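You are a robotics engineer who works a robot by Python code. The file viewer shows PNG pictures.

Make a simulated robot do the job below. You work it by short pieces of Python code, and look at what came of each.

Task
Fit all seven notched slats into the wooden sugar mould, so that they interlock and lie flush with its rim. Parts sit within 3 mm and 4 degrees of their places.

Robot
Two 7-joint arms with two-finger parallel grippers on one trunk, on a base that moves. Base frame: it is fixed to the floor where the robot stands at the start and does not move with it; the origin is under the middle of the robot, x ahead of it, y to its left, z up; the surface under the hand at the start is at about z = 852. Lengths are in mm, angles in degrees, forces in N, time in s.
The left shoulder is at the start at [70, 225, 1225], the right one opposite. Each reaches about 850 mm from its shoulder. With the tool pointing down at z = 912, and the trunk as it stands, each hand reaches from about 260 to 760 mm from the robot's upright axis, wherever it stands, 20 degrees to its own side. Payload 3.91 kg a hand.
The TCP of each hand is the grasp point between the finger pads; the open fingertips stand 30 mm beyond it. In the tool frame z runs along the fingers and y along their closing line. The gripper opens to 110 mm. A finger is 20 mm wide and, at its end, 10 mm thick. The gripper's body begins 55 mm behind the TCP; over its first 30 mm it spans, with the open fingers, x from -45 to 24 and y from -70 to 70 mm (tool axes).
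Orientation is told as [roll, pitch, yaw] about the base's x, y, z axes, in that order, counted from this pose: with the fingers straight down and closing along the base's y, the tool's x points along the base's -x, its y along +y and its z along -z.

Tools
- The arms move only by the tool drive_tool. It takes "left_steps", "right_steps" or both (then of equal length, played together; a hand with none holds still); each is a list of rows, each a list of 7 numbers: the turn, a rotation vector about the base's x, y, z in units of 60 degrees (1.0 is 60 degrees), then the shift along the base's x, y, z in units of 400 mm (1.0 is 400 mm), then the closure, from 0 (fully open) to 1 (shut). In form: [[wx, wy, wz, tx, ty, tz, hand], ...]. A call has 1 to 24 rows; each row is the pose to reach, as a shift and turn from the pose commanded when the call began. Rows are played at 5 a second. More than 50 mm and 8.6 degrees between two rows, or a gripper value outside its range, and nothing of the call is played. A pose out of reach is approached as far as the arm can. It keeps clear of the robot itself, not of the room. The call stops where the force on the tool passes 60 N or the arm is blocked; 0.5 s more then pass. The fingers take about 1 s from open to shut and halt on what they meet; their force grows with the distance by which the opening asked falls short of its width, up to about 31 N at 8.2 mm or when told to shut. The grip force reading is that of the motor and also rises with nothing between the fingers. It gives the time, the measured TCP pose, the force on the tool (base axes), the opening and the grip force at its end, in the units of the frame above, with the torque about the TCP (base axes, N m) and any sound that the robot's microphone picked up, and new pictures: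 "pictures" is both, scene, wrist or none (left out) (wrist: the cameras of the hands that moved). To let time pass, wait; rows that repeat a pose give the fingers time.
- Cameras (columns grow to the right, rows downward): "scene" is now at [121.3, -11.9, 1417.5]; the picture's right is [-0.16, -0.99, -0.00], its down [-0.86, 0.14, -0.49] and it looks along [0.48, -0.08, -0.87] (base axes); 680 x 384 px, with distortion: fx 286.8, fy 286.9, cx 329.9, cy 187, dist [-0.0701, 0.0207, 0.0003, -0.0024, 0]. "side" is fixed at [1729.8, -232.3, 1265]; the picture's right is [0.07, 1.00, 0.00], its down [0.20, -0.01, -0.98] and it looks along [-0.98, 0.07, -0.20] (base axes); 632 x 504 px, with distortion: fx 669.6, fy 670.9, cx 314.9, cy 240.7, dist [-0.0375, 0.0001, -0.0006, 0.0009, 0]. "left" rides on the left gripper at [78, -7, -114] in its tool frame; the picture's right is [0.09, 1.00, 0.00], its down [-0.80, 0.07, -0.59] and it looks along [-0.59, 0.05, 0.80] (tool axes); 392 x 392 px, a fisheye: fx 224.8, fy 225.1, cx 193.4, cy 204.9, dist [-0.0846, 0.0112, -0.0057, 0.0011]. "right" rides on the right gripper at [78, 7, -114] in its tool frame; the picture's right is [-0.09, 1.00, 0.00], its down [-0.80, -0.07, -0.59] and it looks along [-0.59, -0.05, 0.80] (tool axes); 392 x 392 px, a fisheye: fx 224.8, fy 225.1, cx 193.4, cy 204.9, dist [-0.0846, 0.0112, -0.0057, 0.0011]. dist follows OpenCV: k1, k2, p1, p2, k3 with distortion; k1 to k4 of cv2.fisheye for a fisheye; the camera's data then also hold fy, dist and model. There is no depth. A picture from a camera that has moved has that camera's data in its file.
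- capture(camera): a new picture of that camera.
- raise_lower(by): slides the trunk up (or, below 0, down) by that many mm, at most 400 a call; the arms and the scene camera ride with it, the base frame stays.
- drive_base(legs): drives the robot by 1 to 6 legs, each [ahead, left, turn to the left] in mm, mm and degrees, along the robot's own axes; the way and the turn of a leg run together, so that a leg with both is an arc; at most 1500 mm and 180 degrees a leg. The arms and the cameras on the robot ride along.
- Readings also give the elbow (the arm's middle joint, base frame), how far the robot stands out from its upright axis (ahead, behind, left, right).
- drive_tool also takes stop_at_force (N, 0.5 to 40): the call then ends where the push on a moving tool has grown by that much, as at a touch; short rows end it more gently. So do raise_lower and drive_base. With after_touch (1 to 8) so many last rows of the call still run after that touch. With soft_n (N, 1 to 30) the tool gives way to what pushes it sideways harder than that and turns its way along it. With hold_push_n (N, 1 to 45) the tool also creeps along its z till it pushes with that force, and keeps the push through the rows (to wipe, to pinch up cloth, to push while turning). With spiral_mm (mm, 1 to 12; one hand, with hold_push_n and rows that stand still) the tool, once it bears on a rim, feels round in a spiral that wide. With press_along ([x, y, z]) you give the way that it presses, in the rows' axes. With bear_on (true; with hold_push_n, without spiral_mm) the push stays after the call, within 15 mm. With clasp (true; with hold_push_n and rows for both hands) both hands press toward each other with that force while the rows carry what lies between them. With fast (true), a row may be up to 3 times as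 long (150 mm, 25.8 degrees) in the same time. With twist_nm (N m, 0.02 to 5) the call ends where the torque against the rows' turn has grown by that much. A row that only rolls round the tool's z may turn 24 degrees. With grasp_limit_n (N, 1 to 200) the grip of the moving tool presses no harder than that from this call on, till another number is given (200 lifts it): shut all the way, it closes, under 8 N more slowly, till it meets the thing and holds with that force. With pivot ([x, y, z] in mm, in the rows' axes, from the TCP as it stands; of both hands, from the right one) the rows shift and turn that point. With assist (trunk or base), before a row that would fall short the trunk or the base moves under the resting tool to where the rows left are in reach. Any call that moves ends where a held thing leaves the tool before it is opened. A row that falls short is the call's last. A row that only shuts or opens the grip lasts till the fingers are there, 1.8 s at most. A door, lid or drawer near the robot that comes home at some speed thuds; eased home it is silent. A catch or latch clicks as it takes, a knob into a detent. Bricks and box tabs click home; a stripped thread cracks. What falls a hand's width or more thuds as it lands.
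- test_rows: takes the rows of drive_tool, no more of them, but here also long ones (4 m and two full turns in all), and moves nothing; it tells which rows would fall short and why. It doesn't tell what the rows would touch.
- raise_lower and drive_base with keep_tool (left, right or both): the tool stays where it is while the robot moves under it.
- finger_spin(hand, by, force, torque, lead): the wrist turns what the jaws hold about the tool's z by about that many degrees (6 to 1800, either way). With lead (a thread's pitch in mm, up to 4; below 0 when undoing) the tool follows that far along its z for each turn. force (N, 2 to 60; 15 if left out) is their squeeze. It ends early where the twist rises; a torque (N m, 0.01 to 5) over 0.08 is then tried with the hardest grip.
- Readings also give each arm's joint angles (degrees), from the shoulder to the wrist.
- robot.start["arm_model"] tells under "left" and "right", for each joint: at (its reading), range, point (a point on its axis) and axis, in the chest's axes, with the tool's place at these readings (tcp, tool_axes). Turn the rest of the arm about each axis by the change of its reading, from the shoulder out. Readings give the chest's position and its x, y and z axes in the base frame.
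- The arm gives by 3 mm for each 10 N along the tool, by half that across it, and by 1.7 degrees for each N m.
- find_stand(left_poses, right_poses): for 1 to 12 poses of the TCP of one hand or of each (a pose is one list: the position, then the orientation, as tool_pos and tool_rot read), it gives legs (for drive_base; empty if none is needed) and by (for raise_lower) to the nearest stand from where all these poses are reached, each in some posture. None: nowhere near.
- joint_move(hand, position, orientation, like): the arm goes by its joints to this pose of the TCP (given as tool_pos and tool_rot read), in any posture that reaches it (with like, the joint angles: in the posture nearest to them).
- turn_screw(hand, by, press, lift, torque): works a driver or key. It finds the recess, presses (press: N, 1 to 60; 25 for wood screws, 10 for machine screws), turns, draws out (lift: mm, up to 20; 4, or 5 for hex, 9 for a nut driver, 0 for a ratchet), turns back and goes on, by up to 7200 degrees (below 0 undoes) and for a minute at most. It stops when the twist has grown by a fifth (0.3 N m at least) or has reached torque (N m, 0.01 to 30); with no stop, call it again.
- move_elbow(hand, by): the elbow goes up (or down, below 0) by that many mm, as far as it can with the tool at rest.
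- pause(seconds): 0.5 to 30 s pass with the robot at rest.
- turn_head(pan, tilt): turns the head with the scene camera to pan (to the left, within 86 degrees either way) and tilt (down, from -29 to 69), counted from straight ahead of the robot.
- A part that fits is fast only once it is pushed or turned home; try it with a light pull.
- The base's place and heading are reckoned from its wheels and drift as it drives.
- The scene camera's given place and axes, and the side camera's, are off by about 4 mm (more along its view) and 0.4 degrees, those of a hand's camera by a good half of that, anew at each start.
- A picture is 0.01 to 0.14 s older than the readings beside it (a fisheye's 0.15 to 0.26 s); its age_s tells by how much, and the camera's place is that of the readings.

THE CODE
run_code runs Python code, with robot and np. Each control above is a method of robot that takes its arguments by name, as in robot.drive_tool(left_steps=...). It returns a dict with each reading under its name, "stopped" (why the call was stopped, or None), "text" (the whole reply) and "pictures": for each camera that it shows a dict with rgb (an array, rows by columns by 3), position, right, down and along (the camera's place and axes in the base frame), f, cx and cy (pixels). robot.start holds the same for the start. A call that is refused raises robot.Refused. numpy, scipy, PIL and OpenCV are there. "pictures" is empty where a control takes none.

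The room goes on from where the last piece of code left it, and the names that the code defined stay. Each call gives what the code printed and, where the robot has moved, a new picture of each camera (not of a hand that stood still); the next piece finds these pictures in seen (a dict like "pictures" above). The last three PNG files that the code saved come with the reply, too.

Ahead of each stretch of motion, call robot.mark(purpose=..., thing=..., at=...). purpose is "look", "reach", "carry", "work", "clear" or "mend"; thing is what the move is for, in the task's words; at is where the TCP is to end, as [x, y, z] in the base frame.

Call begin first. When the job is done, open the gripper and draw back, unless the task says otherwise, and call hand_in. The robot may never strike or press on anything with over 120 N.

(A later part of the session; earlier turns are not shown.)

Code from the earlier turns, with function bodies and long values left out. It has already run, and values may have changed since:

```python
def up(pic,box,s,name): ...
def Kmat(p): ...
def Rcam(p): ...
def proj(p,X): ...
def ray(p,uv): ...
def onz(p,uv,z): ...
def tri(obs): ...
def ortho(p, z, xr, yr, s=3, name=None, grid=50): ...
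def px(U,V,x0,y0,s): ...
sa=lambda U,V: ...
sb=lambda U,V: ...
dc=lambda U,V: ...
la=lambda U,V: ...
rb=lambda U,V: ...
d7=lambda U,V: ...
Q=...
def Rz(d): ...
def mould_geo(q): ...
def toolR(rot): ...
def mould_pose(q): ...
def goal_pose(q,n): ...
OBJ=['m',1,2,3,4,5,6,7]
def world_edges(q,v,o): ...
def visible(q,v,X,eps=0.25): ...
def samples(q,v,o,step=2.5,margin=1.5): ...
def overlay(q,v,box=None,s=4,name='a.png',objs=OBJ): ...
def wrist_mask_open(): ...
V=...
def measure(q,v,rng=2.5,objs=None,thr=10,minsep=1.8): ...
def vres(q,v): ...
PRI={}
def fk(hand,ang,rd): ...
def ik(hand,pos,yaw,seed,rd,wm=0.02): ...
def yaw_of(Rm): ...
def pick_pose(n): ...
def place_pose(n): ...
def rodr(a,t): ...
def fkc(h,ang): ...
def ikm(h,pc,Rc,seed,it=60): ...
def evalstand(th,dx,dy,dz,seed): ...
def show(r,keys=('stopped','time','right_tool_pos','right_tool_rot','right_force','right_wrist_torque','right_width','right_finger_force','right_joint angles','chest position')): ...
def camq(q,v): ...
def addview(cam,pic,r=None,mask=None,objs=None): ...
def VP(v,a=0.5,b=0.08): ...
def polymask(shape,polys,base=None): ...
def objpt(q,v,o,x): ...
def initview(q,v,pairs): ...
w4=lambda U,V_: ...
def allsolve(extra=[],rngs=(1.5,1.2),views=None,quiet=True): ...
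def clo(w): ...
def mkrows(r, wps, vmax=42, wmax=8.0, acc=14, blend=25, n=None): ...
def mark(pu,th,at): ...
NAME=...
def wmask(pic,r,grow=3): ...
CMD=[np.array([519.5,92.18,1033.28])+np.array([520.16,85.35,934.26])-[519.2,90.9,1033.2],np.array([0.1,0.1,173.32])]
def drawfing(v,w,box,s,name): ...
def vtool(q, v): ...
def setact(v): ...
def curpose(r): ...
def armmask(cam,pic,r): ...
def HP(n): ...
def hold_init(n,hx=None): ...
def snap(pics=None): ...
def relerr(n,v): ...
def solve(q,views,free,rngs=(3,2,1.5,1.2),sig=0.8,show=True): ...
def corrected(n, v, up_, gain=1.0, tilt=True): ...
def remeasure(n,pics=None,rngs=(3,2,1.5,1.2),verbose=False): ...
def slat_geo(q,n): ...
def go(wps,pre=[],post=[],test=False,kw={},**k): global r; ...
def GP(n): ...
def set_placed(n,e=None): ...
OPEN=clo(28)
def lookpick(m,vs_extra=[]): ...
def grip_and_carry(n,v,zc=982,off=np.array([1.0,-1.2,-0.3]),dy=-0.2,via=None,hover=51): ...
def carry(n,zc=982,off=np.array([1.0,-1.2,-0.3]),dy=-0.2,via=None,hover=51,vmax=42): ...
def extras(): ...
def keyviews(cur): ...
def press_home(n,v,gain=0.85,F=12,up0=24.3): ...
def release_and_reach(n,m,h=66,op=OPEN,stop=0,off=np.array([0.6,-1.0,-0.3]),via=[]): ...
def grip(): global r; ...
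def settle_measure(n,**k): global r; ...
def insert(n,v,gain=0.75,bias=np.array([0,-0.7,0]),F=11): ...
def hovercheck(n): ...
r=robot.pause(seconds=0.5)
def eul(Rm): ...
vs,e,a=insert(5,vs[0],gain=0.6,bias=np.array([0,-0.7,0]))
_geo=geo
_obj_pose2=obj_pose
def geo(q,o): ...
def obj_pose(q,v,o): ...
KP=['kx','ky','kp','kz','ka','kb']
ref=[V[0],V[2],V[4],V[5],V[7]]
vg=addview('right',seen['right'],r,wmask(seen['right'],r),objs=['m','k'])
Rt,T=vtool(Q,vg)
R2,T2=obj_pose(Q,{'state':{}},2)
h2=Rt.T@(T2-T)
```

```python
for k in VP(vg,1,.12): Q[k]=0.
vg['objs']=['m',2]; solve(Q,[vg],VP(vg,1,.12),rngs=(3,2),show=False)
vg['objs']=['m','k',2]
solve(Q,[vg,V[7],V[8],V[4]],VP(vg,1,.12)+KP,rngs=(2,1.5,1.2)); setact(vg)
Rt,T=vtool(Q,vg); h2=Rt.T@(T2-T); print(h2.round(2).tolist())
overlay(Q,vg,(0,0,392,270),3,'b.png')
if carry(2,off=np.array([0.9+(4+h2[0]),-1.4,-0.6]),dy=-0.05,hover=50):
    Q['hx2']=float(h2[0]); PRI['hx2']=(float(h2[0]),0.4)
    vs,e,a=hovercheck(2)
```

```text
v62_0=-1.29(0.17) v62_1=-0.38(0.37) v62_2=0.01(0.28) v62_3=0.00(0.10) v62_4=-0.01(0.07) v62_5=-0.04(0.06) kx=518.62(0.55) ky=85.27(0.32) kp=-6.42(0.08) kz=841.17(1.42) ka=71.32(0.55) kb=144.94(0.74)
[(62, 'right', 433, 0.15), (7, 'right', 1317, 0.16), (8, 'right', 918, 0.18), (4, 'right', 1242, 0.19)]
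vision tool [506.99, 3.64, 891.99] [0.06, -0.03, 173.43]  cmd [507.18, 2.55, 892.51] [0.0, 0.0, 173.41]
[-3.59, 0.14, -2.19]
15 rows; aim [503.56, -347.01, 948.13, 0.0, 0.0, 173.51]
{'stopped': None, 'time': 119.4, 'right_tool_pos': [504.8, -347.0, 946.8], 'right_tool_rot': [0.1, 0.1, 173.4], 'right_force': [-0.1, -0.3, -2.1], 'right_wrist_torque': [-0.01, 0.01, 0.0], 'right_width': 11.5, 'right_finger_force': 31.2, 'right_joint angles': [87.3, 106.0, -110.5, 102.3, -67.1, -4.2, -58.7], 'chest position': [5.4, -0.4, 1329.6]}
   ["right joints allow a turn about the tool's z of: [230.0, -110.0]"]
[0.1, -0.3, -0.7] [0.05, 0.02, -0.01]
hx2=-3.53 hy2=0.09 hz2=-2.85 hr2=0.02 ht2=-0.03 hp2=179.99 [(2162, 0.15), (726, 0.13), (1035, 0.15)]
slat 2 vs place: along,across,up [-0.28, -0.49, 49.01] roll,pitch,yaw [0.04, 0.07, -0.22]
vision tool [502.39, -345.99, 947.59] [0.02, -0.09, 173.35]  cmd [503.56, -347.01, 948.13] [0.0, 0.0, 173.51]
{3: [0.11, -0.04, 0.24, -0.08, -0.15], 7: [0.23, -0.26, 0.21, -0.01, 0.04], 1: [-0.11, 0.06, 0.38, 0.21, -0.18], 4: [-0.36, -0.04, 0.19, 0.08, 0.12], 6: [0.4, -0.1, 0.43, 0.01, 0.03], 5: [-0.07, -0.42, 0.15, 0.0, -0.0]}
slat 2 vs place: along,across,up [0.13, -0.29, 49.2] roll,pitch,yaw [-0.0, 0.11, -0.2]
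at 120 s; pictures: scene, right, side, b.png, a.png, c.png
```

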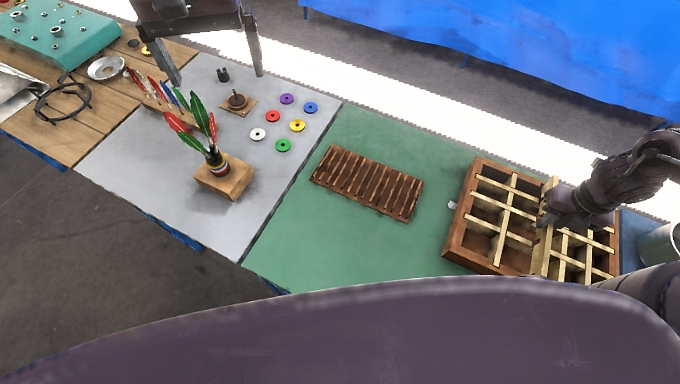

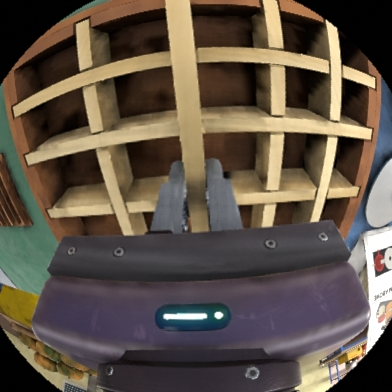

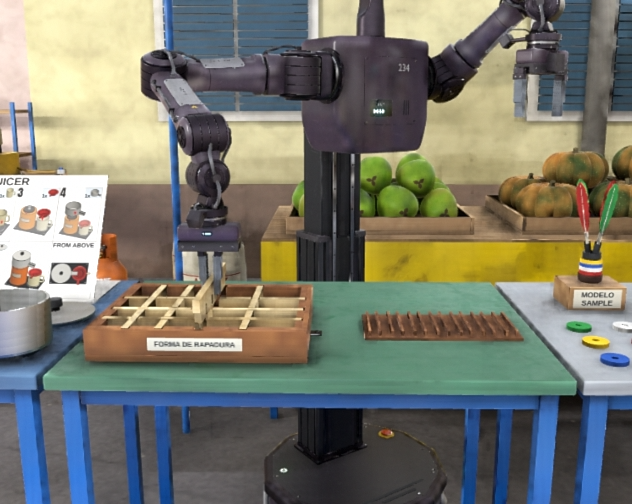

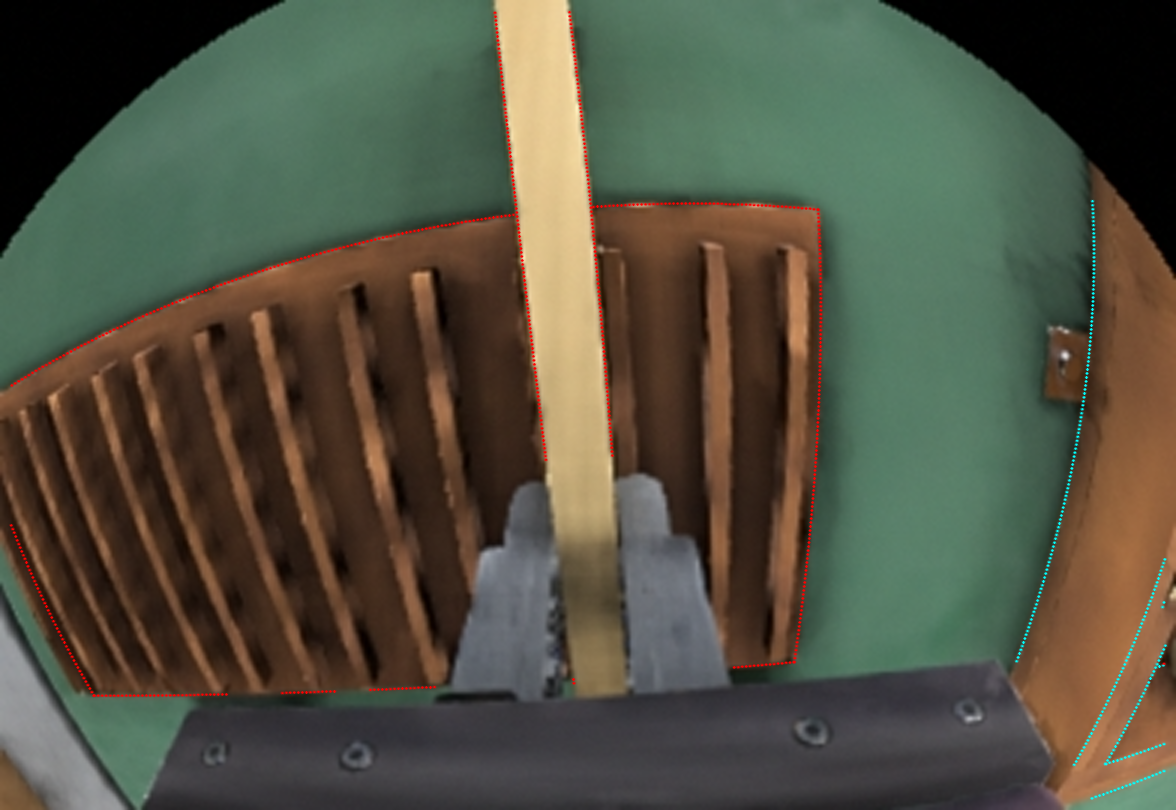

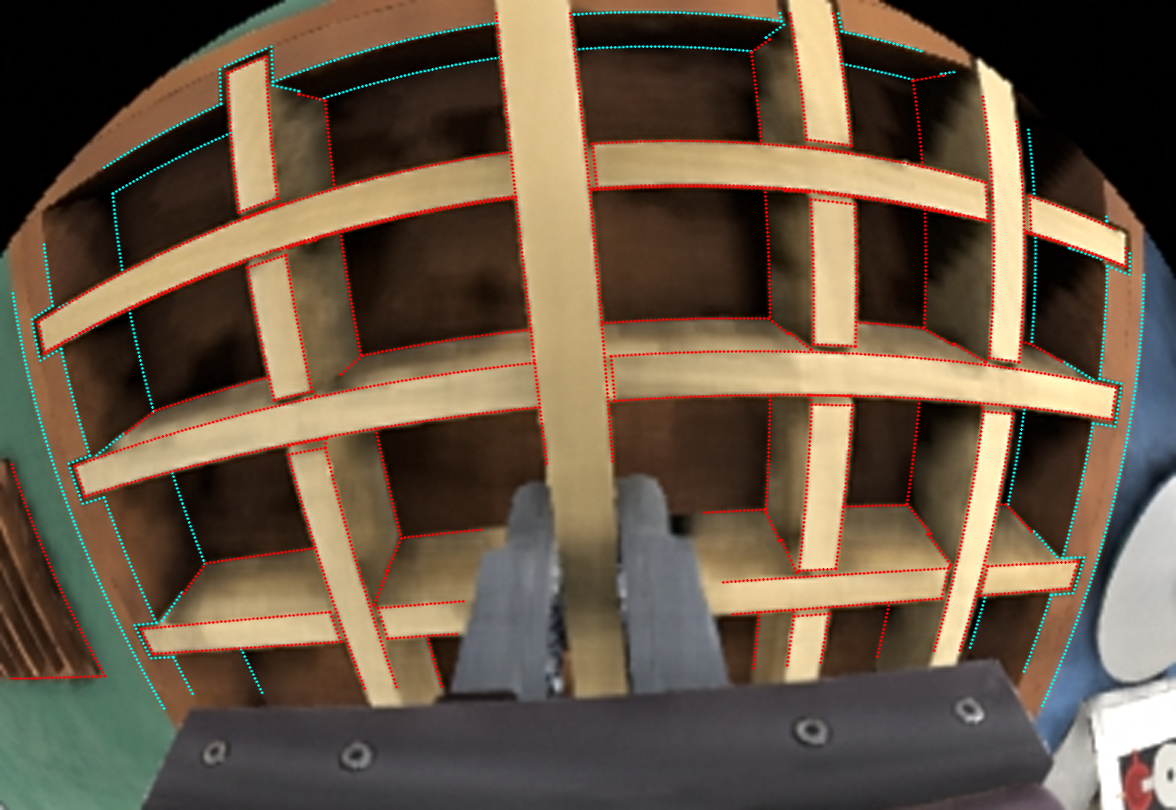

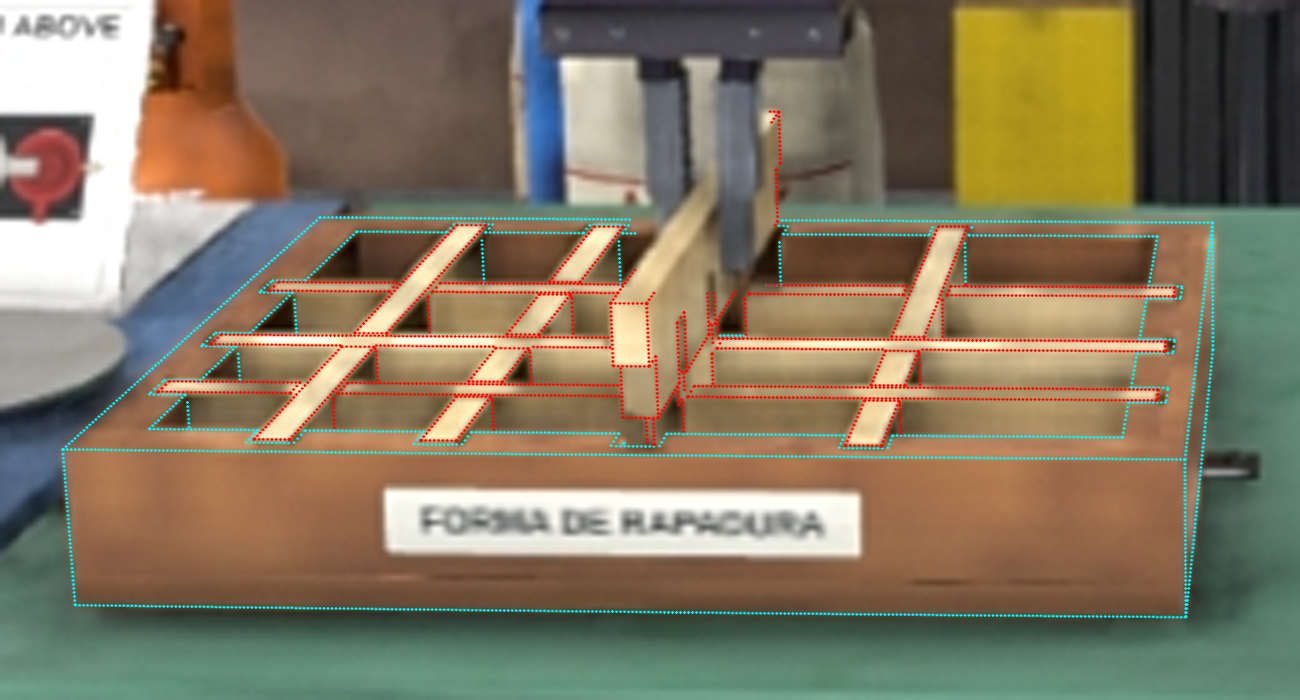

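```python
OBJ.remove('k')
vs,e,a=insert(2,vs[0],gain=0.6,bias=np.array([0.2,-0.55,0]))
```

```text
16 rows; aim [503.69, -347.4, 895.42, -0.0, 0.06, 173.63]
{'stopped': None, 'time': 123.3, 'right_tool_pos': [504.4, -346.8, 898.2], 'right_tool_rot': [0.1, 0.1, 173.7], 'right_force': [0.4, -1.6, 9.0], 'right_wrist_torque': [0.03, 0.05, -0.03], 'right_width': 11.5, 'right_finger_force': 30.9, 'right_joint angles': [83.0, 100.5, -117.2, 97.5, -55.9, -3.1, -58.6], 'chest position': [3.8, 0.2, 1329.0]}
   ["right joints allow a turn about the tool's z of: [240.0, -110.0]"]
hx2=-3.58 hy2=0.14 hz2=-2.92 hr2=-0.00 ht2=-0.06 hp2=179.91 [(1766, 0.14), (561, 0.09), (882, 0.13)]
slat 2 vs place: along,across,up [0.83, -0.09, -0.0] roll,pitch,yaw [0.01, 0.1, 0.14]
vision tool [503.5, -345.71, 898.66] [0.02, -0.16, 173.79]  cmd [503.69, -347.4, 895.42] [-0.0, 0.06, 173.63]
at 123 s; pictures: scene, right, side
```

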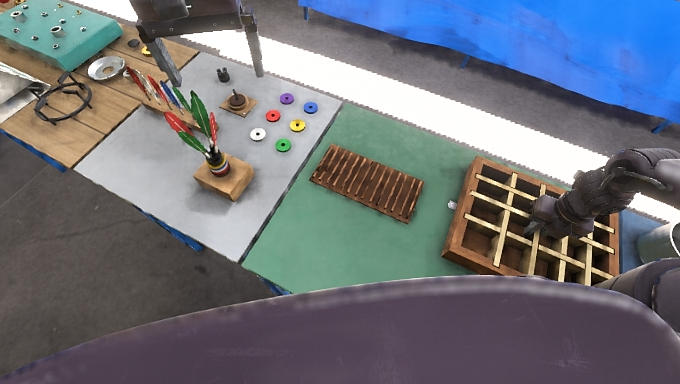

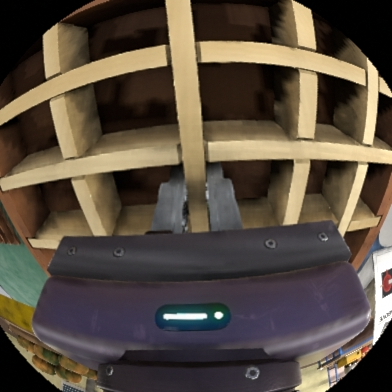

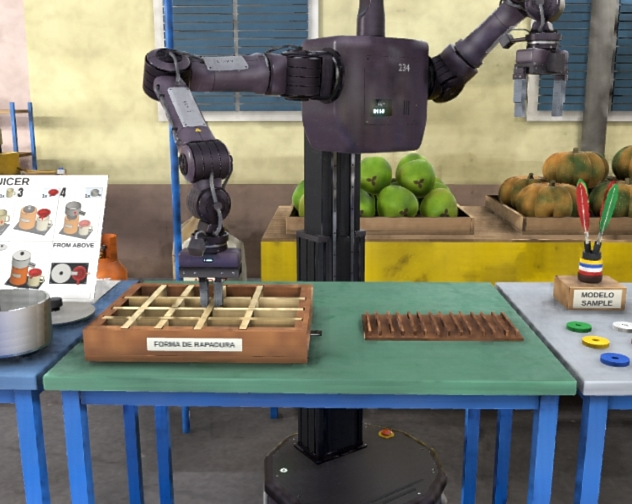

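```python
set_placed(2,e)
here=CMD[0].copy(); rot=CMD[1].copy(); end=np.r_[here[:2],1065.]
mark('clear',NAME[2],end)
go([(np.r_[here[:2],950.],rot,OPEN),(np.r_[here[:2],1030.],rot,0.),(end,rot,0.)],pre=[OPEN],vmax=30,acc=11,blend=5,test=True)
r=robot.pause(seconds=0.5)
vs=snap({c:robot.capture(camera=c)['pictures'][c] for c in ('right','scene','side')})
for n in range(1,8): PRI.update({f'gx{n}':(0,5),f'gy{n}':(0,5),f'gz{n}':(0,5),f'gt{n}':(0,3),f'gp{n}':(0,3)})
solve(Q,vs,VP(vs[0],1.5,.2)+VP(vs[1]),rngs=(3,2),show=False)
solve(Q,vs,VP(vs[0],1.5,.2)+VP(vs[1])+sum([GP(n) for n in range(1,8)],[]),rngs=(2,1.5,1.2),show=False)
for n in [3,7,1,4,6,5,2]: print(NAME[n],'along,across,up,pitch,yaw',[round(float(Q[k]),2) for k in GP(n)])
overlay(Q,vs[0],(0,0,392,270),3,'a.png'); up(vs[2]['pic'],(0,170,632,400),2,'c.png')
```

```text
9 rows; aim [503.69, -347.4, 1065.0, -0.0, 0.06, 173.63]
{'stopped': None, 'time': 126.9, 'right_tool_pos': [504.7, -347.6, 1064.2], 'right_tool_rot': [-0.1, 0.0, 173.8], 'right_force': [-0.9, 0.1, 0.3], 'right_wrist_torque': [0.01, -0.03, 0.01], 'right_width': 109.7, 'right_finger_force': 0.0, 'right_joint angles': [70.4, 111.7, -76.6, 109.0, -82.9, 5.2, -56.0], 'chest position': [4.5, -1.1, 1327.9]}
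   ["right joints allow a turn about the tool's z of: [220.0, -120.0]"]
first slat (short, all notches up) along,across,up,pitch,yaw [0.4, -0.25, 0.37, 0.11, -0.25]
second slat (long, near row) along,across,up,pitch,yaw [0.11, -0.51, 0.27, -0.05, 0.1]
third slat (short, left column) along,across,up,pitch,yaw [0.2, -0.11, 0.18, 0.1, -0.22]
fourth slat (long, far row) along,across,up,pitch,yaw [-0.2, -0.2, 0.35, 0.03, 0.05]
fifth slat (short, right column) along,across,up,pitch,yaw [0.33, -0.39, 0.17, 0.07, -0.08]
sixth slat (long, middle row) along,across,up,pitch,yaw [-0.28, -0.51, 0.25, -0.02, 0.02]
seventh slat (short, all notches down) along,across,up,pitch,yaw [0.72, -0.07, -0.05, 0.07, -0.24]
at 127 s; pictures: scene, right, side, a.png, c.png
```

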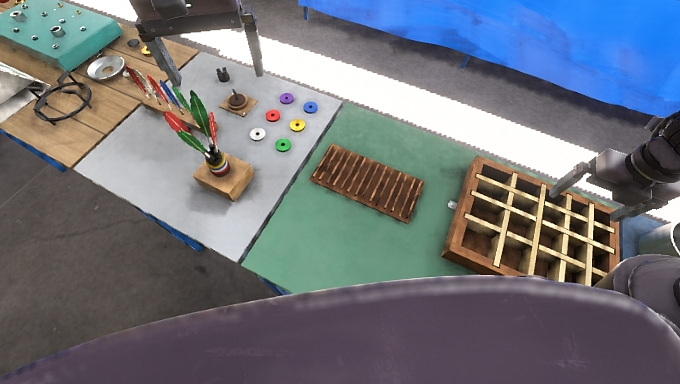

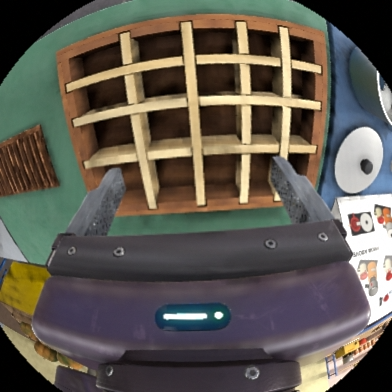

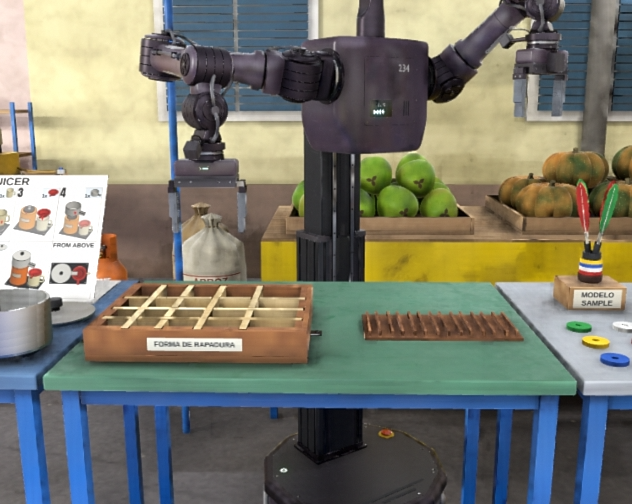

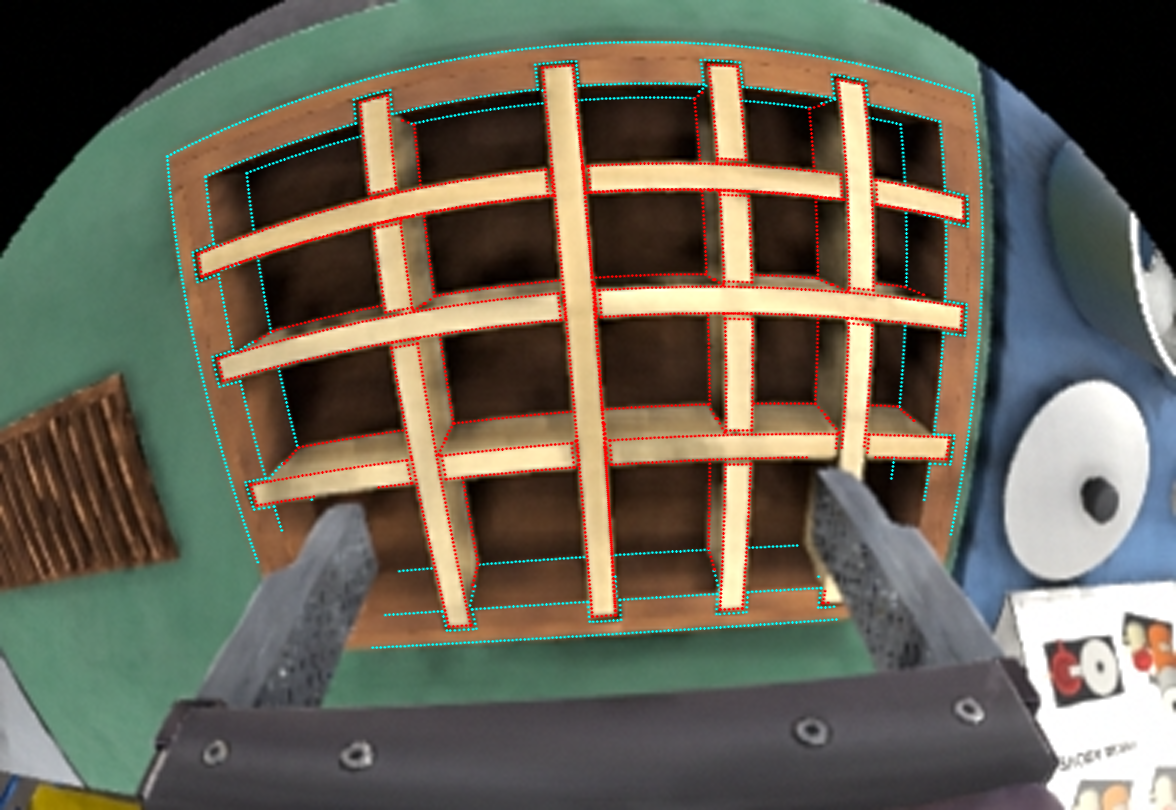

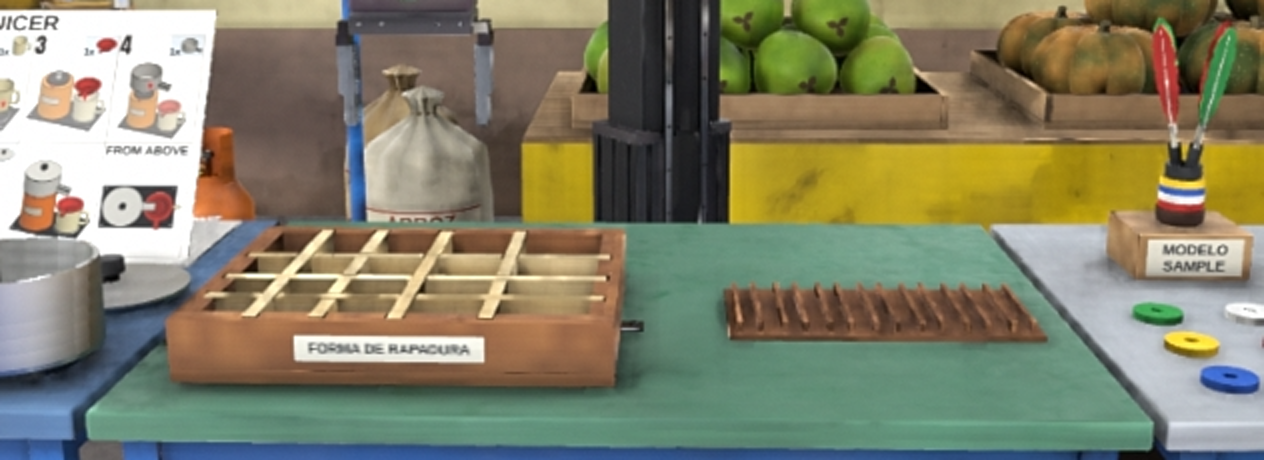

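Request:
hand_in()

```text
Handed in.
```

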